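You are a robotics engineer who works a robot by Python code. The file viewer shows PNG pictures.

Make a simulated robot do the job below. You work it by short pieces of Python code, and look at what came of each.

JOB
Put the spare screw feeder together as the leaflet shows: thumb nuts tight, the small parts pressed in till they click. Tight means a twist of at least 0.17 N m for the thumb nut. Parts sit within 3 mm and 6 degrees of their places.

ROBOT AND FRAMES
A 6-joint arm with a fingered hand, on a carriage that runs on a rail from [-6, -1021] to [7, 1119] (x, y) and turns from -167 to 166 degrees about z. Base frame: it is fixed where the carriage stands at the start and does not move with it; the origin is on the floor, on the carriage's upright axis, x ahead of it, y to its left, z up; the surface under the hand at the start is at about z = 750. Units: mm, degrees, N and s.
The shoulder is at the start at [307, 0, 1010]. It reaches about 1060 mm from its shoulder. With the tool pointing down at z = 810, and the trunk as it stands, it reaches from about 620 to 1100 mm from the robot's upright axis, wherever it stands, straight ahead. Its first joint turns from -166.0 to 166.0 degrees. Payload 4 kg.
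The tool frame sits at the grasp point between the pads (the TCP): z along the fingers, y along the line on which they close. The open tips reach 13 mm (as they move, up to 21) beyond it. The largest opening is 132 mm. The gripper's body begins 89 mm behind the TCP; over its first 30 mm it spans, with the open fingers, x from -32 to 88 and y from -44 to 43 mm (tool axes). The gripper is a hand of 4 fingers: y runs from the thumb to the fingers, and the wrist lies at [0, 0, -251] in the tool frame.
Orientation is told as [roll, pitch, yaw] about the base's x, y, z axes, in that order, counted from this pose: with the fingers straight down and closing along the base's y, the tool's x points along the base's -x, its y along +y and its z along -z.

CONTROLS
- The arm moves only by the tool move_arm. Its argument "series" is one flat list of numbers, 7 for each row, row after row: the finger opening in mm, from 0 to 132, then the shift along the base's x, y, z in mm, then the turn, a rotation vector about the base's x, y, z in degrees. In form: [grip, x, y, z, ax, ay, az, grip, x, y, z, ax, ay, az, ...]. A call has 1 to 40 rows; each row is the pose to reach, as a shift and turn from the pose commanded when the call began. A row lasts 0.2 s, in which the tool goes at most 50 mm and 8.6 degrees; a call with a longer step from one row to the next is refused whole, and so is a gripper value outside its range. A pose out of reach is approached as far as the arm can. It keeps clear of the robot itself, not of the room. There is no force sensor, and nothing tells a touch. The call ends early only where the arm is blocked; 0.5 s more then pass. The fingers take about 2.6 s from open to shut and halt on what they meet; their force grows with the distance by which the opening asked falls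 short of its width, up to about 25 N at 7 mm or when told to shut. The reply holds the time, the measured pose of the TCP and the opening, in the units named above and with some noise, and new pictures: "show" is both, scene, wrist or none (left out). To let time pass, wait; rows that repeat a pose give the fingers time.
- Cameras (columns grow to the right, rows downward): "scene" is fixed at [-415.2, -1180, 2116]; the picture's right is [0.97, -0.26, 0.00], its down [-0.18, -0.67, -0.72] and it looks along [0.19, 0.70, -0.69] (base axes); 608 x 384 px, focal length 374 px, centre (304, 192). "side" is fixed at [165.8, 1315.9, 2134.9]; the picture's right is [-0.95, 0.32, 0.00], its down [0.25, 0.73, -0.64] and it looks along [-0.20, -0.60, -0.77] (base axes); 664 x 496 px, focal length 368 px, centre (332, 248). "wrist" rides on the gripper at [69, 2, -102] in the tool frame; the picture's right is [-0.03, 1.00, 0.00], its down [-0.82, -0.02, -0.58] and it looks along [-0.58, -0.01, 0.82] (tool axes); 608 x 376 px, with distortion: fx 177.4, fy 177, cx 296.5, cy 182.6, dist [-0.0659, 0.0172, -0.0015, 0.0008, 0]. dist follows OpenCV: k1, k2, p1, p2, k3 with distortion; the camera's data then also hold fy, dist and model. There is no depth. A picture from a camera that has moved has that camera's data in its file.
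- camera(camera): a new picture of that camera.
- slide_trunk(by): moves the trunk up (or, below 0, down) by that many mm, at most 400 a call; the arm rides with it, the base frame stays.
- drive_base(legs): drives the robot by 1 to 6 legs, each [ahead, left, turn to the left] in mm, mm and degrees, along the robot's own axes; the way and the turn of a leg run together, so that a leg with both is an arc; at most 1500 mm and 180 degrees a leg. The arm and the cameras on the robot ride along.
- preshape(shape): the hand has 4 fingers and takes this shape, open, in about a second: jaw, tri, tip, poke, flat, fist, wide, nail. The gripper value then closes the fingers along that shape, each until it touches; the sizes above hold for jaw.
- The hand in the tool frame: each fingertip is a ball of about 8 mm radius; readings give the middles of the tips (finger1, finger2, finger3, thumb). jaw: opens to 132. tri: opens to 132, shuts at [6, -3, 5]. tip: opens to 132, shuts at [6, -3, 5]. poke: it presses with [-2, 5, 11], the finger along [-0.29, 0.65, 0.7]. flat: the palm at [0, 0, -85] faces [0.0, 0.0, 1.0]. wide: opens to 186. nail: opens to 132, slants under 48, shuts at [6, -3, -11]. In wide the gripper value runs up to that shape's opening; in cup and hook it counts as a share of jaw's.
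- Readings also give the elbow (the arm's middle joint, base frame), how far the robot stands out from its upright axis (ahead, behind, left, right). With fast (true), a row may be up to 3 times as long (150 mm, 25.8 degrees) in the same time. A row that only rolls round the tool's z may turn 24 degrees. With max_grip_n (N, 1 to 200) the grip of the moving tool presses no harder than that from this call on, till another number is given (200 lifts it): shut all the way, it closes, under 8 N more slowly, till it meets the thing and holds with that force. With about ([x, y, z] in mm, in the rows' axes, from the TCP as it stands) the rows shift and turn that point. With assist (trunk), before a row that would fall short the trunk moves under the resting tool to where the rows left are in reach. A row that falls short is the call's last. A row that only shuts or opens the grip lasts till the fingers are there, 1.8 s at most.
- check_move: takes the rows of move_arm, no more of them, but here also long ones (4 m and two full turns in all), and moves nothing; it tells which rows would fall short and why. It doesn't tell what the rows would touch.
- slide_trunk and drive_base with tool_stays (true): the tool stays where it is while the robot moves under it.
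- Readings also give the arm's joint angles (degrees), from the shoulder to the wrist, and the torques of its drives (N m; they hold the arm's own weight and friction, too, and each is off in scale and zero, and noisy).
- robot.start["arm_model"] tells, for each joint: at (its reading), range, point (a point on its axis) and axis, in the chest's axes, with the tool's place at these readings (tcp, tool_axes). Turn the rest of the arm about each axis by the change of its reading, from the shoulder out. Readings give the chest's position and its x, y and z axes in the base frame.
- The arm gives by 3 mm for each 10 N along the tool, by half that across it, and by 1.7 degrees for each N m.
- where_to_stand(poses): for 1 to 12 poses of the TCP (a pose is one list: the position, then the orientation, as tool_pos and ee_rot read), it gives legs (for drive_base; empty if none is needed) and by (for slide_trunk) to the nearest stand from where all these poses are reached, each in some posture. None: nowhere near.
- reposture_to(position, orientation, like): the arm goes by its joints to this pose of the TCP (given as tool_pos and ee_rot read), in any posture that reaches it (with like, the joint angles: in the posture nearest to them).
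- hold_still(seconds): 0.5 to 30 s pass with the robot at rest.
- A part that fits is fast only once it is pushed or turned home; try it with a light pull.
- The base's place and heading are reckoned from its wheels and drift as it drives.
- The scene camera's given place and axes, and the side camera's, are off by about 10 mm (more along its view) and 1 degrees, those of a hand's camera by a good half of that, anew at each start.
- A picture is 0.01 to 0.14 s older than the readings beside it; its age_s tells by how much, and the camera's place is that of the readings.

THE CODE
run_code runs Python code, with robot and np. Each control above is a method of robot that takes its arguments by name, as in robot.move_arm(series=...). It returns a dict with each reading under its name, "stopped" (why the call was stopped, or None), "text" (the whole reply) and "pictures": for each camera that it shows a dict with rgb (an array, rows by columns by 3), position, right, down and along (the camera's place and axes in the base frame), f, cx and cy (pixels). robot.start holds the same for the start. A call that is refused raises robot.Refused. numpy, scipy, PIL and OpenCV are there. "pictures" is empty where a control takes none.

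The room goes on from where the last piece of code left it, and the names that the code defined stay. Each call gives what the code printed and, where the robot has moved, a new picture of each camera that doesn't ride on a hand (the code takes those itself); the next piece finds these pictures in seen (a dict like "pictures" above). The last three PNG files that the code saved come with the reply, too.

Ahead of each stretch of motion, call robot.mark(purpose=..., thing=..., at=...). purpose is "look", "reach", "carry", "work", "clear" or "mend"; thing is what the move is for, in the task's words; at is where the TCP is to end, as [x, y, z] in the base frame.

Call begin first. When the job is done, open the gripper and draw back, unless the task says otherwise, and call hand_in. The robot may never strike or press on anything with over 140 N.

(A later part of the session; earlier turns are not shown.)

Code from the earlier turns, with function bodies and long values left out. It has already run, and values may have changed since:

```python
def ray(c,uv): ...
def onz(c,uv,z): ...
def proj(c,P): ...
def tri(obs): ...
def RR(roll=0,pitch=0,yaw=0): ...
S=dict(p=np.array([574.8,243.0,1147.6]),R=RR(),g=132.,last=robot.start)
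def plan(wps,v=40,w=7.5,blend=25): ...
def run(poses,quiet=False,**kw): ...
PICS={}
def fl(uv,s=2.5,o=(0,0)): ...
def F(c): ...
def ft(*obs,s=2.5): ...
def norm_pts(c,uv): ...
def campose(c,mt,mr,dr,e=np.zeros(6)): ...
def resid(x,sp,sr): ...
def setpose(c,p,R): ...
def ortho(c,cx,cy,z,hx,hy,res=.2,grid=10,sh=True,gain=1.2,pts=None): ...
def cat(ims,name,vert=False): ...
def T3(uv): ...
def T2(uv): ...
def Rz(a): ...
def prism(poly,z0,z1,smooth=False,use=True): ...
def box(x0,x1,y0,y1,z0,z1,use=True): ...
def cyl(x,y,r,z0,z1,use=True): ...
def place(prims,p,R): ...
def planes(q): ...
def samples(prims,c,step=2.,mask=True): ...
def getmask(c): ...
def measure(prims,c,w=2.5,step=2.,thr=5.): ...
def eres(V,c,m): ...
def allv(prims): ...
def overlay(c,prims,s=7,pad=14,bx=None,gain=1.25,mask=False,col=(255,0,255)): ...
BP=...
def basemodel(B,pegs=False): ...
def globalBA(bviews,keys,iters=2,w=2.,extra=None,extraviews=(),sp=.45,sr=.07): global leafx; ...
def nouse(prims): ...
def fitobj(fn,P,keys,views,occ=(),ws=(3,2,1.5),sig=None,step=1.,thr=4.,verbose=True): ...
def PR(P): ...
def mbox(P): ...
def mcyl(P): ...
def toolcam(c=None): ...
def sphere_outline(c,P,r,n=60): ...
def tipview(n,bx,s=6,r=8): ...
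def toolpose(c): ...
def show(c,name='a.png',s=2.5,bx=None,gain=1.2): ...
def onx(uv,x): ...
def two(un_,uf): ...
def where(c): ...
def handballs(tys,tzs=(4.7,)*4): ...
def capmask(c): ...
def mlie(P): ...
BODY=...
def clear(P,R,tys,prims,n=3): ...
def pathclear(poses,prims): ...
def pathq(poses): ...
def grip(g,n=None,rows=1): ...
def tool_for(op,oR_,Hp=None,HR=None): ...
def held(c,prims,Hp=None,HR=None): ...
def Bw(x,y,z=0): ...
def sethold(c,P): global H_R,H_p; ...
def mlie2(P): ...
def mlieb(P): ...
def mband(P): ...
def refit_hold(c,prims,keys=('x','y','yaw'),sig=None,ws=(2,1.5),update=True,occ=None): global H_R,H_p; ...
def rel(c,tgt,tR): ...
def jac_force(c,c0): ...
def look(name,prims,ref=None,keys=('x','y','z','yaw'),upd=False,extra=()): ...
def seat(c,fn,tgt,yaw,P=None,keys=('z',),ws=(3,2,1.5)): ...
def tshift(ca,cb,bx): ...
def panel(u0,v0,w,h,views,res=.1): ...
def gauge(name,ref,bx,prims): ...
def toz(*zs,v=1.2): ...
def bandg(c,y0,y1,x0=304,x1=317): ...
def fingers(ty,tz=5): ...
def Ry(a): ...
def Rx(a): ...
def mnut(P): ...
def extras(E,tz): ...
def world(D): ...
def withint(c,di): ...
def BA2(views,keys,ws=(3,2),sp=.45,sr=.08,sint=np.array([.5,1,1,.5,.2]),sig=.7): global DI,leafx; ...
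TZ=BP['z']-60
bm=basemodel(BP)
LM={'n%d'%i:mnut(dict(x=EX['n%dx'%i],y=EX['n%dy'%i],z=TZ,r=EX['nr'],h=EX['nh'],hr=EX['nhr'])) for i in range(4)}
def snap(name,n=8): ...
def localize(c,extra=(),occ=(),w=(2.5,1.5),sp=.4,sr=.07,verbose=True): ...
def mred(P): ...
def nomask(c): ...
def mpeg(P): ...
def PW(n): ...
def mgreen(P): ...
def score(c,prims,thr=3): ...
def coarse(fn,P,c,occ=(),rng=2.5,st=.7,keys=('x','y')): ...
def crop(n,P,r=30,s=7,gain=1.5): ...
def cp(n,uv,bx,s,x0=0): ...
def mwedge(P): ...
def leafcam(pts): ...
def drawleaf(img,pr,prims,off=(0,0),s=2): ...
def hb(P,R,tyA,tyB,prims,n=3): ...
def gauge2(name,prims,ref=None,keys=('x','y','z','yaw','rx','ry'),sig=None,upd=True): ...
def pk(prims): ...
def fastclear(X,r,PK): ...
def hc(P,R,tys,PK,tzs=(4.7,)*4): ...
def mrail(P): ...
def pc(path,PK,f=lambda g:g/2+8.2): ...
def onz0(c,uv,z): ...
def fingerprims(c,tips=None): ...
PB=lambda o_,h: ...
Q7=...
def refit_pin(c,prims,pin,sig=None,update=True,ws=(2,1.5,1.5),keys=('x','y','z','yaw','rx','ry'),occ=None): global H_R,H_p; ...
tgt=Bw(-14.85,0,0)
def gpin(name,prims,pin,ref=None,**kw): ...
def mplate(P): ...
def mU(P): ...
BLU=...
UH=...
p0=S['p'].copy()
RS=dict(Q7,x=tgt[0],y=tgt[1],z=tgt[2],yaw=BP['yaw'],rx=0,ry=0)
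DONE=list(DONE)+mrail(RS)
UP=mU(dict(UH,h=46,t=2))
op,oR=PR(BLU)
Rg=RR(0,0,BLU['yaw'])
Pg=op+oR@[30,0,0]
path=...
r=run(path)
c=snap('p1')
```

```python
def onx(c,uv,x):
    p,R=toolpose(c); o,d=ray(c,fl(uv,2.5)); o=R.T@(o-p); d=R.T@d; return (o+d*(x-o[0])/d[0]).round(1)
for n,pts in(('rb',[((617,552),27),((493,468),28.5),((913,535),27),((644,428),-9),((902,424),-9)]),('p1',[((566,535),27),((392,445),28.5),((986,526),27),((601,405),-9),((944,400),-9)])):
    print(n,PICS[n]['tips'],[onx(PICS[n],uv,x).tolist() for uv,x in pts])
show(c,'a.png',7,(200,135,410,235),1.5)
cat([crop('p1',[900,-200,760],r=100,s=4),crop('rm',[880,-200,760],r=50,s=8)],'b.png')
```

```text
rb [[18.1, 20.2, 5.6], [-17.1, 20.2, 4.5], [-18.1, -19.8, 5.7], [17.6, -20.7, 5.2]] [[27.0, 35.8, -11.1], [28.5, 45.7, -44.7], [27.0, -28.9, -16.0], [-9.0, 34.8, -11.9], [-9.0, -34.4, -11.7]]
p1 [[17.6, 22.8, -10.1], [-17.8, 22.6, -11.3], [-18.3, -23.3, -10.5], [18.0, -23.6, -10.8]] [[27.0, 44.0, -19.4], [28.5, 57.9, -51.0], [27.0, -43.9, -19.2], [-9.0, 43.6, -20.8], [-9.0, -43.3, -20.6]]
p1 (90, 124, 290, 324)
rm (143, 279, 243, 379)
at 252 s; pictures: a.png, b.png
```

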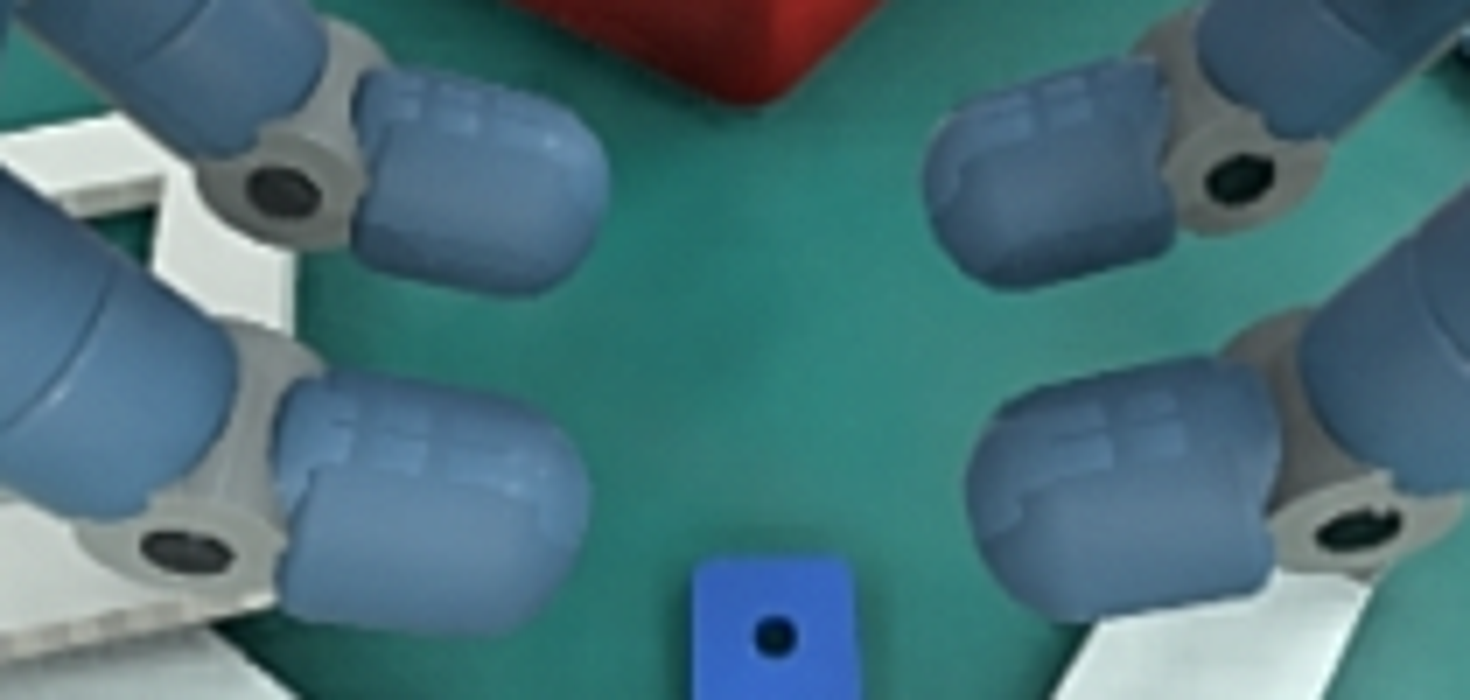

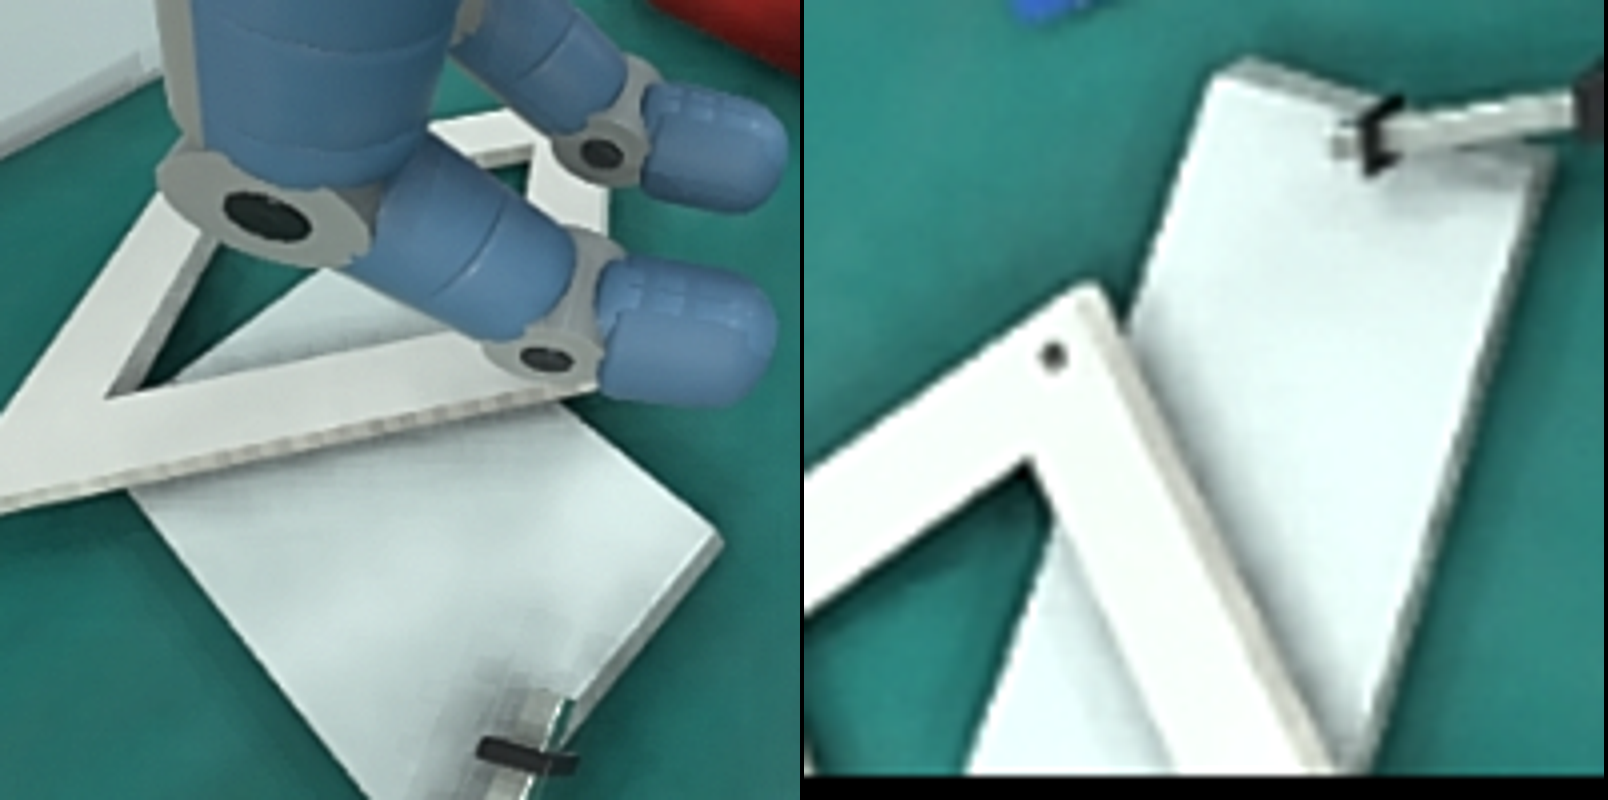

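```python
def raw(bx,s,uv,off=0): return np.array([607,375])-(np.array(bx[:2])+(np.array(uv)-[off,0]+.5)/s-.5)
b1_,b2_=(90,124),(143,279)
print('riser top corner',tri([(PICS['p1'],raw(b1_,4,(712,530))),(PICS['rm'],raw(b2_,8,(1212,75),804))]))
for v in['p1','rm','w4','w5','b0','b1','y1a','y2a','y2c','r1','r2','g1','a1','start','L3','o15']:
    c_=PICS[v]; uv=np.array([607,375])-proj(c_,np.array([[940.,-240,760]]))[0]; print(v,uv.round(),c_['position'].round())
ims=[crop(v,[945,-235,760],r=r_,s=300/r_) for v,r_ in(('p1',100),('w4',60),('b0',80),('y2a',70),('r1',70),('y1a',70))]; cat([cat(ims[:3],None),cat(ims[3:],None)],'a.png',True)
```

```text
riser top corner (array([ 821.39, -220.42,  762.27]), [0.0, 0.0])
p1 [201. 178.] [ 771. -208.  909.]
rm [154. 365.] [ 689.  -64. 1072.]
w4 [180. 167.] [ 671.   49. 1008.]
w5 [160. 147.] [669.  47. 951.]
b0 [401. 187.] [ 720.  -40. 1060.]
b1 [401. 186.] [ 720.  -37. 1060.]
y1a [252.  74.] [499. 108. 961.]
y2a [264.  71.] [ 547. -165.  901.]
y2c [367.  77.] [478. -63. 946.]
r1 [ 27. 449.] [ 598. -191.  924.]
r2 [-49. 518.] [ 598. -195.  905.]
g1 [248.  55.] [ 507. -355.  885.]
a1 [485. 174.] [ 609.  270. 1082.]
start [433. 170.] [ 504.  246. 1248.]
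L3 [519. 252.] [806.  70. 961.]
o15 [-515. 1790.] [ 736.  -73. 1025.]
p1 (94, 78, 294, 278)
w4 (116, 108, 236, 228)
b0 (318, 104, 478, 264)
y2a (191, 0, 331, 140)
r1 (-50, 393, 89, 533)
y1a (179, 3, 319, 143)
at 252 s; pictures: a.png
```

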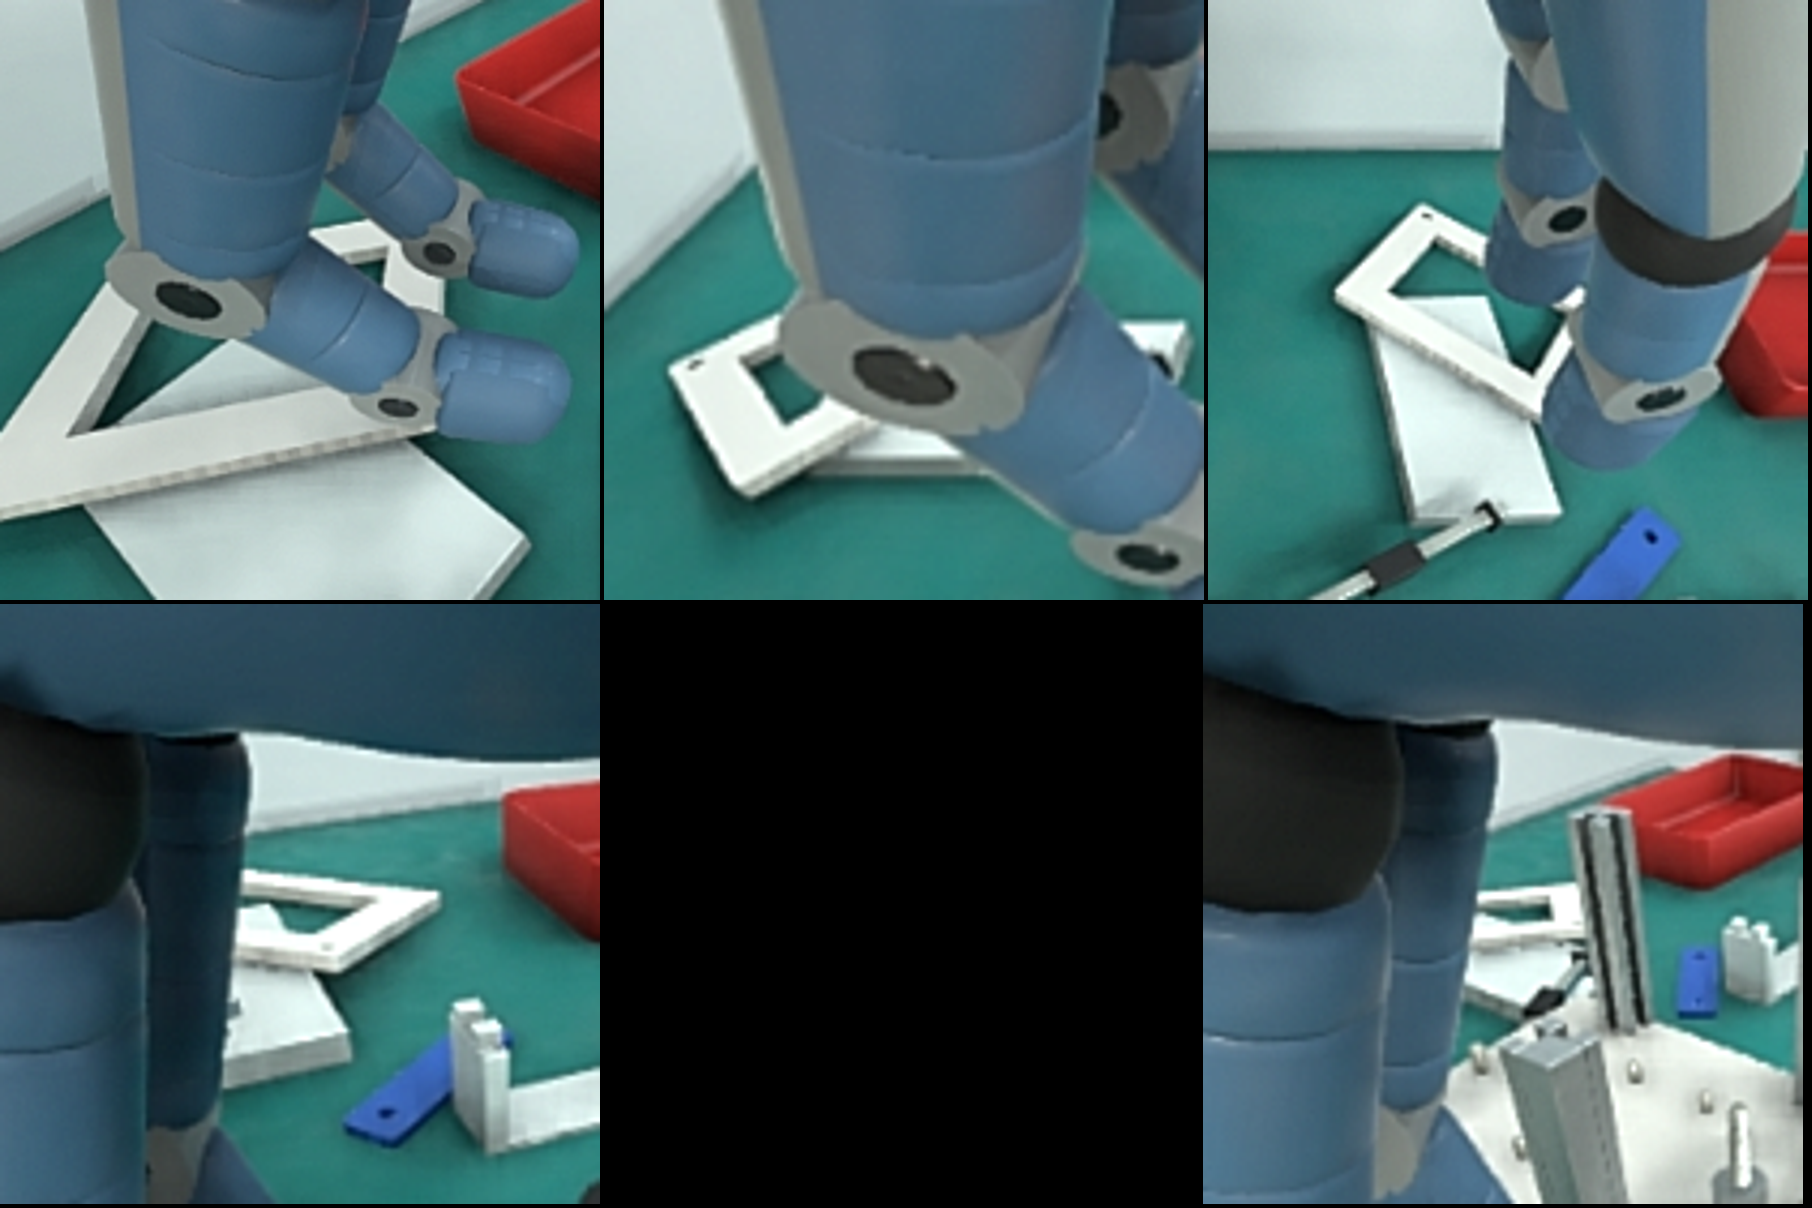

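```python
h1=tri([(PICS['rm'],raw(b2_,8,(1052,355),804)),(PICS['y2a'],raw((191,0),300/70,(327,945-604)))]); print('hole near',h1)
h2=tri([(PICS['w4'],raw((116,108),5,(694,365),604)),(PICS['b0'],raw((318,104),300/80,(1426,215),1208))]); print('hole far',h2,np.linalg.norm(h1[0]-h2[0]))
cL=tri([(PICS['w4'],raw((116,108),5,(745,486),604)),(PICS['b0'],raw((318,104),300/80,(1336,290),1208)),(PICS['p1'],fl((187,624),2.5))]); print('left corner',cL)
def mframe(P):
    a,b,ia,ib=P['a']/2,P['b']/2,P['ia']/2,P['ib']/2; h=P['h']
    return place([box(-a,-ia,-b,b,0,h),box(ia,a,-b,b,0,h),box(-ia,ia,ib,b,0,h),box(-ia,ia,-b,-ib,0,h)]+[cyl(s_*P['hx'],s_*P['hy'],P['hr'],h-.01,h+.02) for s_ in(-1,1)],*PR(P))
```

```text
hole near (array([ 873.48, -228.77,  770.  ]), [0.1, 0.1])
hole far (array([1022.  , -204.36,  756.29]), [0.1, 0.1]) 151.13186969894056
left corner (array([ 949.51, -131.79,  769.89]), [1.6, 0.9, 0.8])
at 252 s; pictures: none, as the robot has not moved
```

```python
ctr=(h1[0]+h2[0])/2
FR=dict(x=ctr[0]-.5,y=ctr[1]+.4,z=ctr[2]-5,yaw=-41.2,rx=0,ry=8.2,a=111,b=131,ia=72,ib=92,h=5,hx=47.55,hy=57.7,hr=2.7)
RI=dict(x=885.5,y=-186,z=TZ,yaw=0,a=128,b=69,h=12.4)
def mris(P): return place([box(-P['a']/2,P['a']/2,-P['b']/2,P['b']/2,0,P['h'])],*PR(P))
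VF=['p1','rm','w4','w5','b0','y2a','y1a','rh','b2','w8']
for v in VF: PICS[v]['fp']=None
FR=fitobj(mframe,FR,['x','y','z','yaw','rx','ry','a','b','ia','ib','h'],VF,occ=bm,ws=(4,3,2,1.5),sig=dict(h=1))
RI=fitobj(mris,RI,['x','y','yaw','a','b','h'],VF,occ=bm+mframe(FR),ws=(3,2,1.5))
cat([cat([overlay(v,mframe(FR)+mris(RI),s=s_) for v,s_ in(('p1',3),('rm',4),('w5',4))],None),cat([overlay(v,mframe(FR)+mris(RI),s=s_) for v,s_ in(('b0',5),('y2a',5),('b2',5))],None)],'a.png',True)
def nailballs(ty):
    out=[]
    for x,sy in((18,1),(-18,1),(-18,-1),(18,-1)):
        J=np.array([[ty,-10.7],[ty+20.7,-20],[58-(23-ty)*.45,-51],[35,-92]]); r=[8.5,9.5,11,13]
        for k in range(3):
            for s_ in np.linspace(0,1,7): q=J[k]+(J[k+1]-J[k])*s_; out.append([x,sy*q[0],q[1],r[k]+(r[k+1]-r[k])*s_])
    return np.r_[np.array(out),BODY]
def nc(P,R,ty,PK):
    B=nailballs(ty); d,(k,i)=fastclear(B[:,:3]@R.T+P,B[:,3],PK); return round(float(d),1),k,B[i,:3].round().tolist()
ENV2=mU(dict(UH,h=44,t=2))[1:]+mris(RI)+mframe(FR)[:4]; PK2=pk(ENV2)
for s_ in range(24,62,4): print(s_,nc(op+oR@[s_,0,-2.5],Rg,23,PK2),nc(op+oR@[s_,0,-2.5],Rg,18,PK2))
```

```text
x=947.49(0.06) y=-216.16(0.04) z=757.33(0.06) yaw=-41.11(0.04) rx=0.23(0.04) ry=7.42(0.04) a=112.34(0.14) b=133.24(0.08) ia=69.44(0.13) ib=89.94(0.10) h=5.50(0.04) | n 2599 med 0.12
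x=886.89(0.05) y=-186.29(0.02) yaw=-0.08(0.03) a=131.01(0.09) b=70.16(0.05) h=10.88(0.05) | n 1496 med 0.1
24 (-3.8, 2, [18.0, 40.0, -18.0]) (-2.2, 2, [18.0, 39.0, -20.0])
28 (-3.3, 1, [-18.0, -58.0, -51.0]) (-2.1, 1, [-18.0, -56.0, -51.0])
32 (-5.3, 1, [-18.0, -58.0, -51.0]) (-3.8, 1, [-18.0, -56.0, -51.0])
36 (-4.9, 1, [-18.0, -58.0, -51.0]) (-3.5, 1, [-18.0, -56.0, -51.0])
40 (-3.1, 1, [-18.0, -58.0, -51.0]) (-1.6, 1, [-18.0, -56.0, -51.0])
44 (-1.0, 1, [-18.0, -58.0, -51.0]) (0.6, 1, [-18.0, -56.0, -51.0])
48 (1.3, 1, [-18.0, -58.0, -51.0]) (2.9, 1, [-18.0, -56.0, -51.0])
52 (4.3, 1, [-18.0, -58.0, -51.0]) (5.6, 1, [-18.0, -56.0, -51.0])
56 (2.4, 1, [18.0, -58.0, -51.0]) (3.7, 1, [18.0, -56.0, -51.0])
60 (-0.5, 1, [18.0, -58.0, -51.0]) (0.7, 1, [18.0, -56.0, -51.0])
at 252 s; pictures: a.png
```

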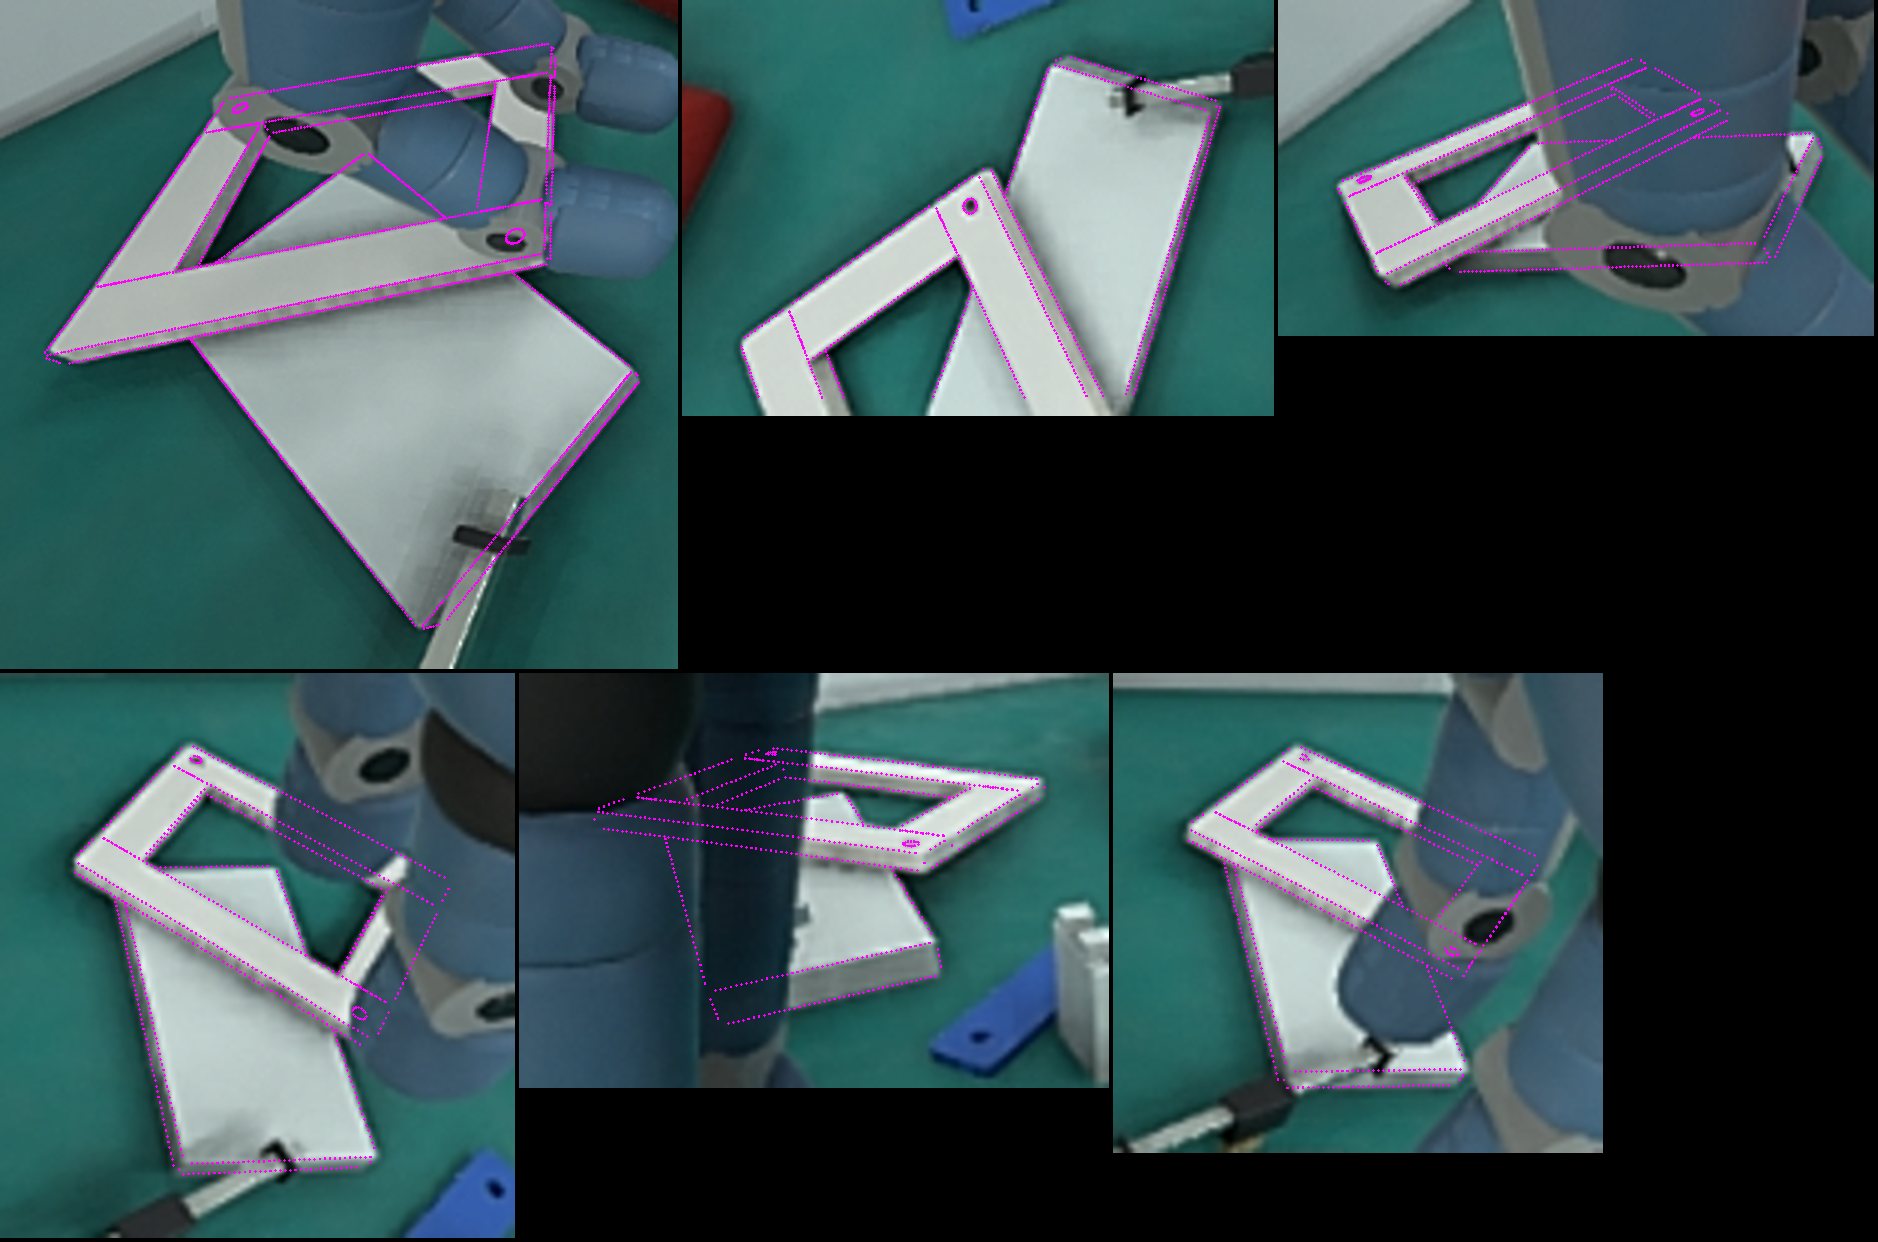

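```python
LM['U']=mU(UH)[:1]; LM['ris']=mris(RI); LM['fr']=mframe(FR)
c=PICS['p1']; BLU=fitobj(mplate,BLU,['x','y','yaw','a','b','h','d','hr'],['ri','rh','rb','o4','rc','rm','p1'],occ=bm)
BLq=fitobj(mplate,BLU,['x','y','yaw'],[c]); op,oR=PR(BLq); p,R=toolpose(c); err=p-S['p']; Rerr=R@S['R'].T; Rg=RR(0,0,BLq['yaw']); Rc_=Rerr.T@Rg
Pg=op+oR@[51,0,0]
path=plan([(Pg-err+[0,0,52],Rc_,31,8),(Pg-err+[0,0,20],Rc_,31,7),(Pg-err+[0,0,9],Rc_,31,4)]); print(min(nc(a_+err,Rg,23,PK2) for a_,b_,g_ in path))
robot.mark(purpose='reach',thing='blue plate',at=(Pg+[0,0,-3]).tolist())
run(path); c=snap('p2'); localize(c,occ=fingerprims(c),extra=mplate(BLq)); where(c); p,R=toolpose(c); print(c['tips'],oR.T@(p-op))
overlay(c,mplate(BLq)+UP+LM['ris']+LM['fr'],s=2.5,bx=(0,0,608,376)).save('a.png')
```

```text
x=793.82(0.03) y=-242.94(0.04) yaw=-53.11(0.05) a=79.99(0.13) b=22.05(0.04) h=4.28(0.04) d=56.04(0.09) hr=2.74(0.03) | n 1375 med 0.12
x=793.91(0.03) y=-243.09(0.04) yaw=-53.07(0.06) | n 356 med 0.09
(8.1, 1, [-18.0, -53.0, -41.0])
t 254.3 pos [824.0, -282.4, 762.0] rot [0.2, 0.2, -53.1] grip 30.1 | cmd [ 824.23 -284.31  762.01] [  0.07  -0.26 -52.94] | q [71.1, 40.6, 0.0, 73.1, 0.2, 66.2, -55.7] stopped: None
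loc e [ 1.26 -0.62 -1.22 -0.07  0.03  0.03] n 819 med 0.15
tool [ 824.43 -283.68  760.21] [  0.18   0.07 -53.04] err [ 0.2   0.63 -1.8 ] [ 0.32  0.11 -0.11]
[[17.6, 22.8, -10.1], [-17.8, 22.6, -11.3], [-18.3, -23.3, -10.5], [18.0, -23.6, -10.8]] [50.79  0.01 10.34]
at 254 s; pictures: scene, side, a.png
```

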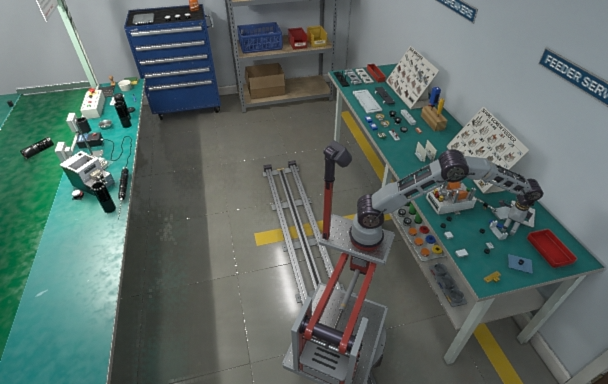

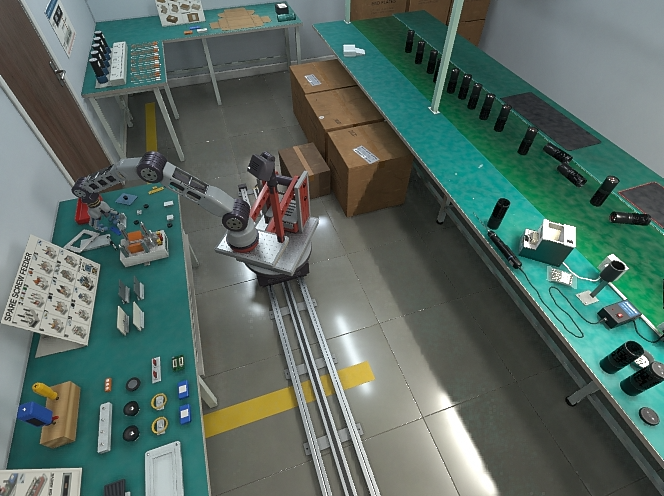

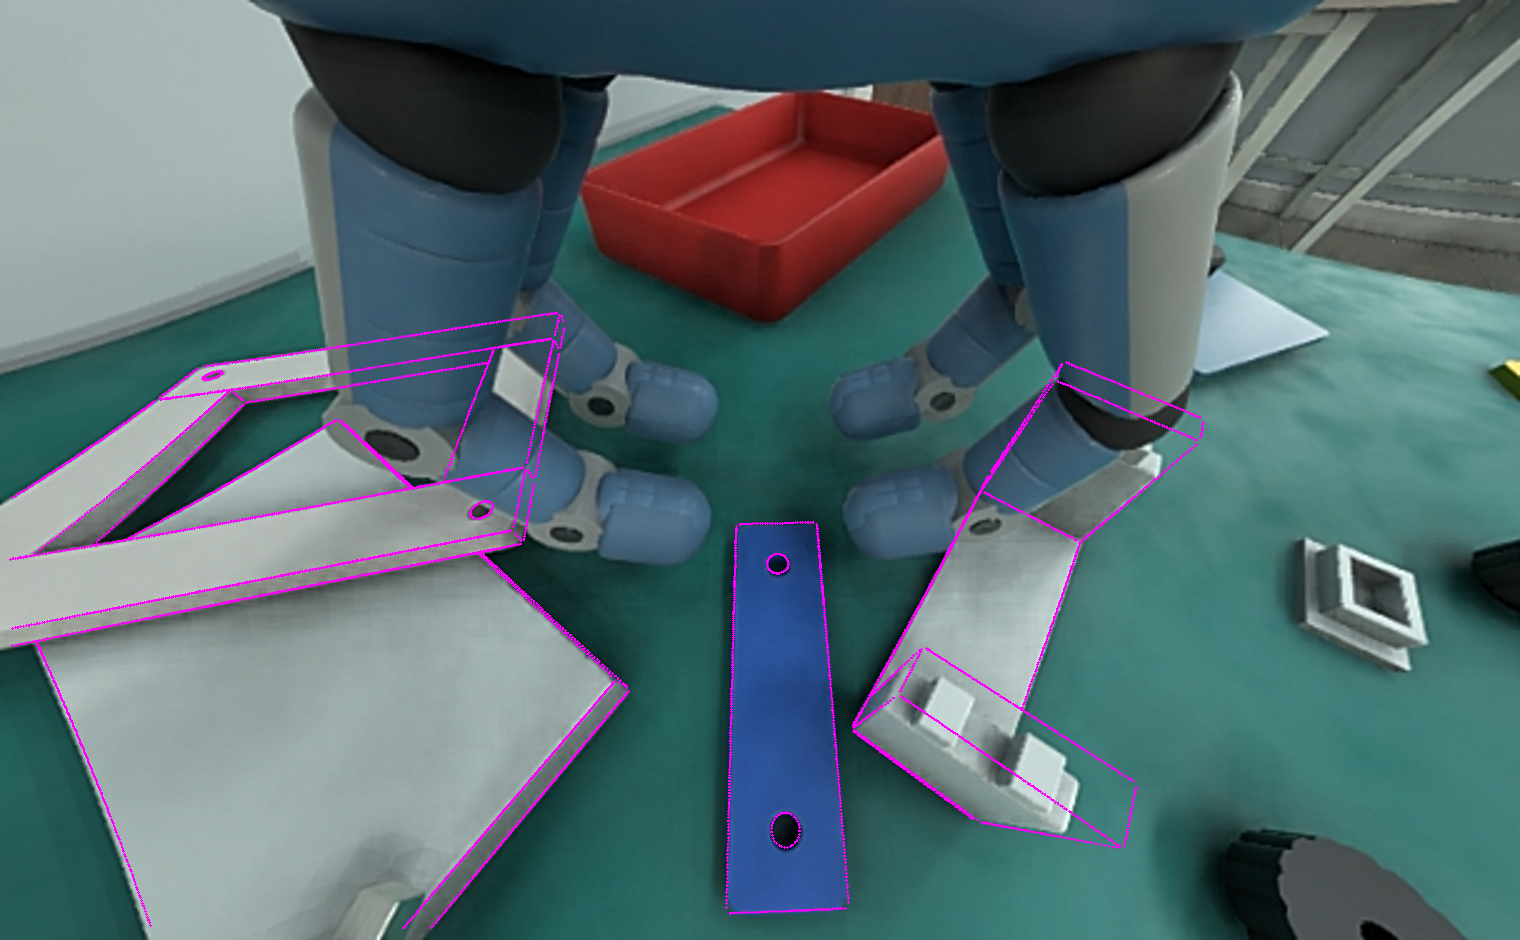

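```python
c0=c; run(plan([(S['p']+[0,0,-9],None,31,3),(S['p']+[0,0,-14.5],None,31,1.9)]),quiet=True)
c=snap('p3'); localize(c,occ=fingerprims(c),extra=mplate(BLq)); where(c); p,R=toolpose(c); print(c['tips'],oR.T@(p-op),jac_force(c,c0))
overlay(c,mplate(BLq),s=4,bx=(160,110,460,376)).save('a.png')
```

```text
loc e [ 1.19 -1.28 -0.76 -0.08  0.01  0.1 ] n 810 med 0.14
tool [ 824.63 -283.12  746.85] [  0.08  -0.05 -53.1 ] err [ 0.4   1.19 -0.66] [ 0.17  0.12 -0.16]
[[17.6, 22.8, -10.1], [-17.8, 22.6, -11.3], [-18.3, -23.3, -10.5], [18.0, -23.6, -10.8]] [50.46  0.51 -3.02] [-0.6   0.05  2.23]
at 256 s; pictures: scene, side, a.png
```

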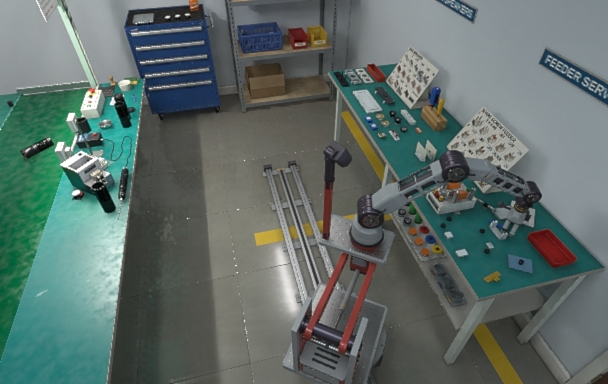

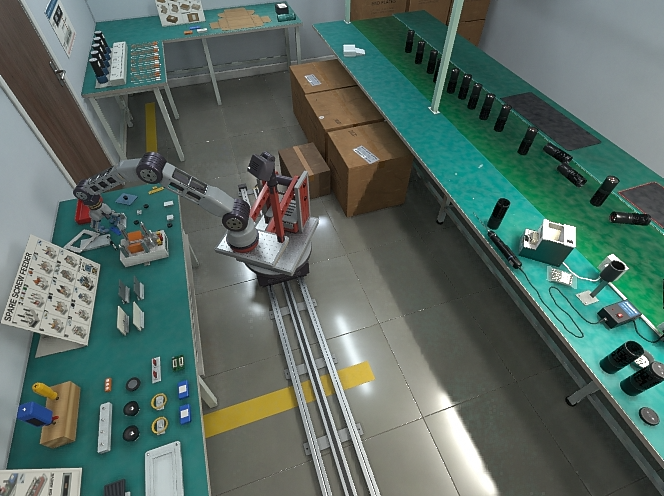

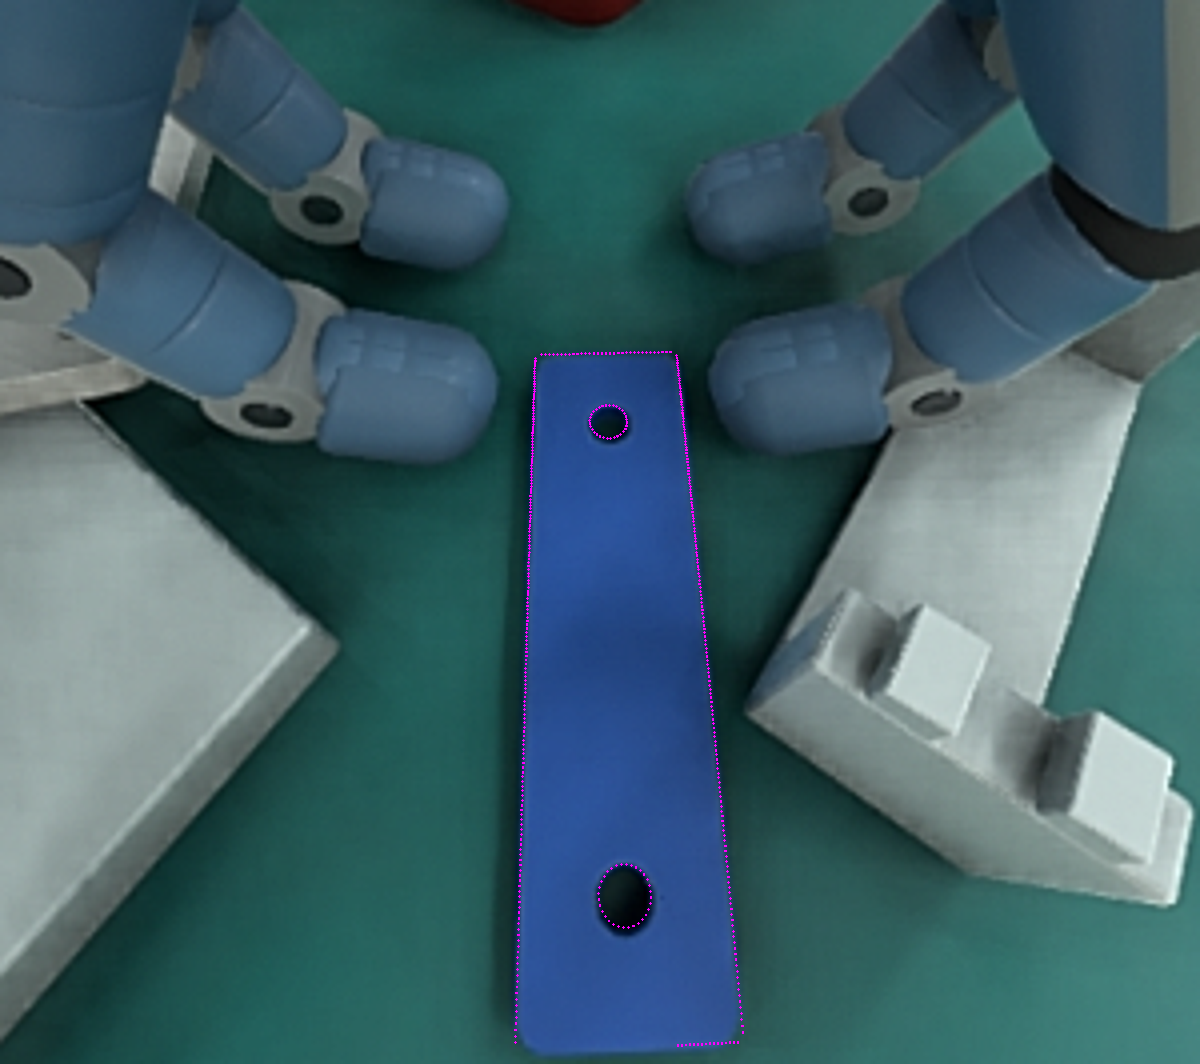

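```python
grip(0,5)
c=snap('p4'); localize(c,occ=fingerprims(c)+mplate(BLq)); where(c); p,R=toolpose(c); print(c['tips'],jac_force(c,c0))
overlay(c,mplate(BLq),s=4,bx=(160,110,460,376)).save('a.png')
```

```text
t 256.5 pos [824.1, -282.2, 747.8] rot [0.2, 0.0, -53.0] grip 19.3 | cmd [ 824.23 -284.31  747.51] [  0.07  -0.26 -52.94] | q [71.0, 41.4, 0.0, 74.0, 0.2, 64.6, -55.6] stopped: None
tips [[17.6, 16.7, -11.2], [-17.8, 15.3, -11.2], [-18.3, -16.0, -10.7], [18.3, -16.9, -10.6]]
loc e [ 1.24 -1.3  -1.   -0.07  0.05 -0.  ] n 634 med 0.13
tool [ 824.69 -283.02  746.51] [  0.1  -0.  -53.1] err [ 0.46  1.28 -1.  ] [ 0.22  0.13 -0.16]
[[17.6, 16.7, -11.2], [-17.8, 15.3, -11.2], [-18.3, -16.0, -10.7], [18.3, -16.9, -10.6]] [ 0.33 -0.26  1.54]
at 256 s; pictures: scene, side, a.png
```

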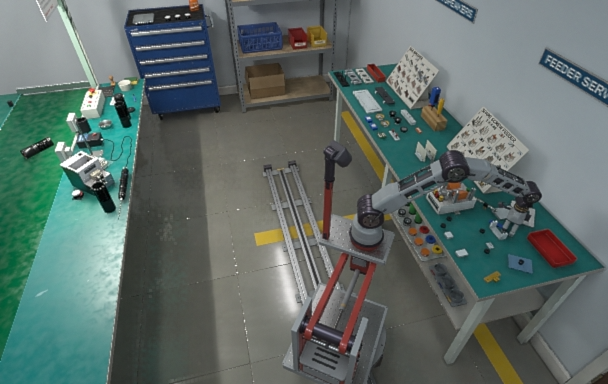

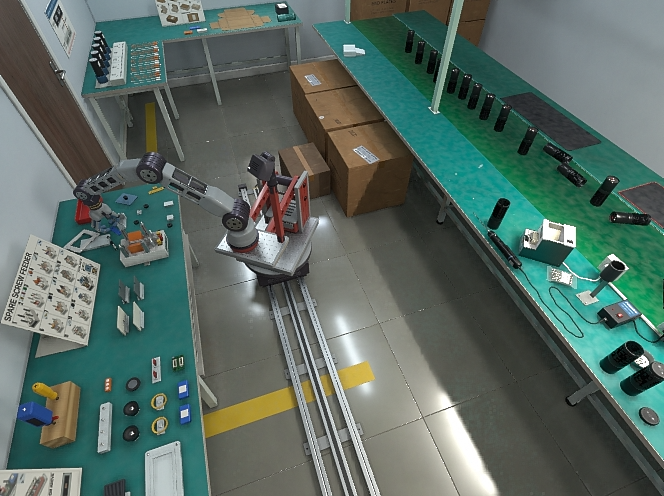

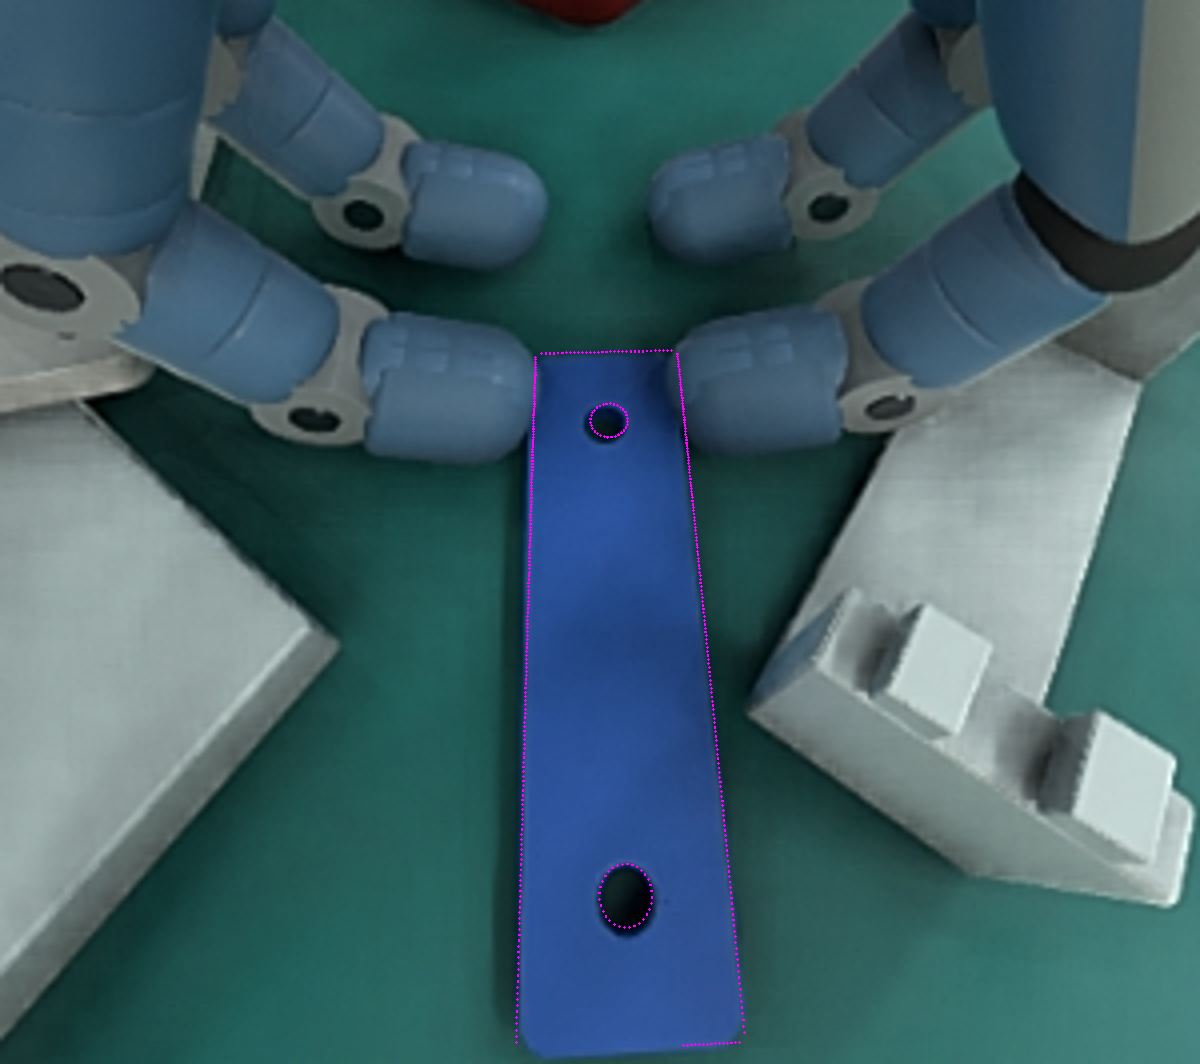

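```python
tb=onz(PICS['p2'],fl((768,321),2.5),TZ); trim=ft(('p1',(772,322)),('p2',(768,245))); print(tb,oR.T@(tb-op),trim,oR.T@(trim[0]-op))
TRAY=[box(866,1010,-580,-345,TZ,TZ+45)]
Ureal=mU(dict(UH,h=36.5,t=2))[1:]+place([box(-10,10,s_*42.2,s_*34.5,36,45) for s_ in(-1,1)],*PR(UH)); PK2=pk(Ureal+mris(RI)+mframe(FR)[:4]+TRAY)
err=p-S['p']; p0=S['p'].copy()
path=plan([(p0+oR@[2,0,5],None,0,2.5),(p0+oR@[16,2.5,6],None,0,6),(p0+oR@[34,2.5,6],None,0,7),(p0+oR@[42,1.5,2.5],None,0,4)]); print([nc(a_+err-[0,0,.8],Rg,17,PK2)[:2] for a_,b_,g_ in path])
if min(nc(a_+err-[0,0,.8],Rg,17,PK2)[0] for a_,b_,g_ in path)>2:
    robot.mark(purpose='work',thing='blue plate',at=path[-1][0].tolist()); run(path)
    c=snap('p5'); BL2=dict(BLq,x=(op+oR@[42,1.5,0])[0],y=(op+oR@[42,1.5,0])[1]); localize(c,occ=fingerprims(c)+mplate(BL2)); where(c); print(c['tips'])
    overlay(c,mplate(BL2),s=4,bx=(160,110,460,376)).save('a.png')
```

```text
[ 877.57 -352.79  749.87] [137.96   0.97   0.  ] (array([ 877.7 , -355.52,  780.65]), [1.0, 1.0]) [140.22  -0.56  30.78]
[(7.3, 2), (7.3, 2), (5.4, 2), (3.9, 2), (4.4, 2), (6.3, 2), (9.4, 1), (11.8, 1), (12.3, 9), (9.8, 9)]
t 259.0 pos [850.3, -315.8, 748.7] rot [0.2, -0.1, -53.0] grip 0.1 | cmd [ 850.66 -316.98  750.01] [  0.07  -0.26 -52.94] | q [72.8, 46.9, 0.0, 63.1, 0.2, 69.9, -57.4] stopped: None
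loc e [ 0.58 -0.37  0.8  -0.01  0.07 -0.05] n 418 med 0.23
tool [ 850.52 -315.84  749.68] [  0.15  -0.01 -53.11] err [-0.14  1.14 -0.33] [ 0.25  0.08 -0.17]
[[18.1, 7.1, -11.7], [-18.0, 5.3, -10.5], [-18.5, -6.5, -9.8], [17.9, -4.2, -11.2]]
at 259 s; pictures: scene, side, a.png
```

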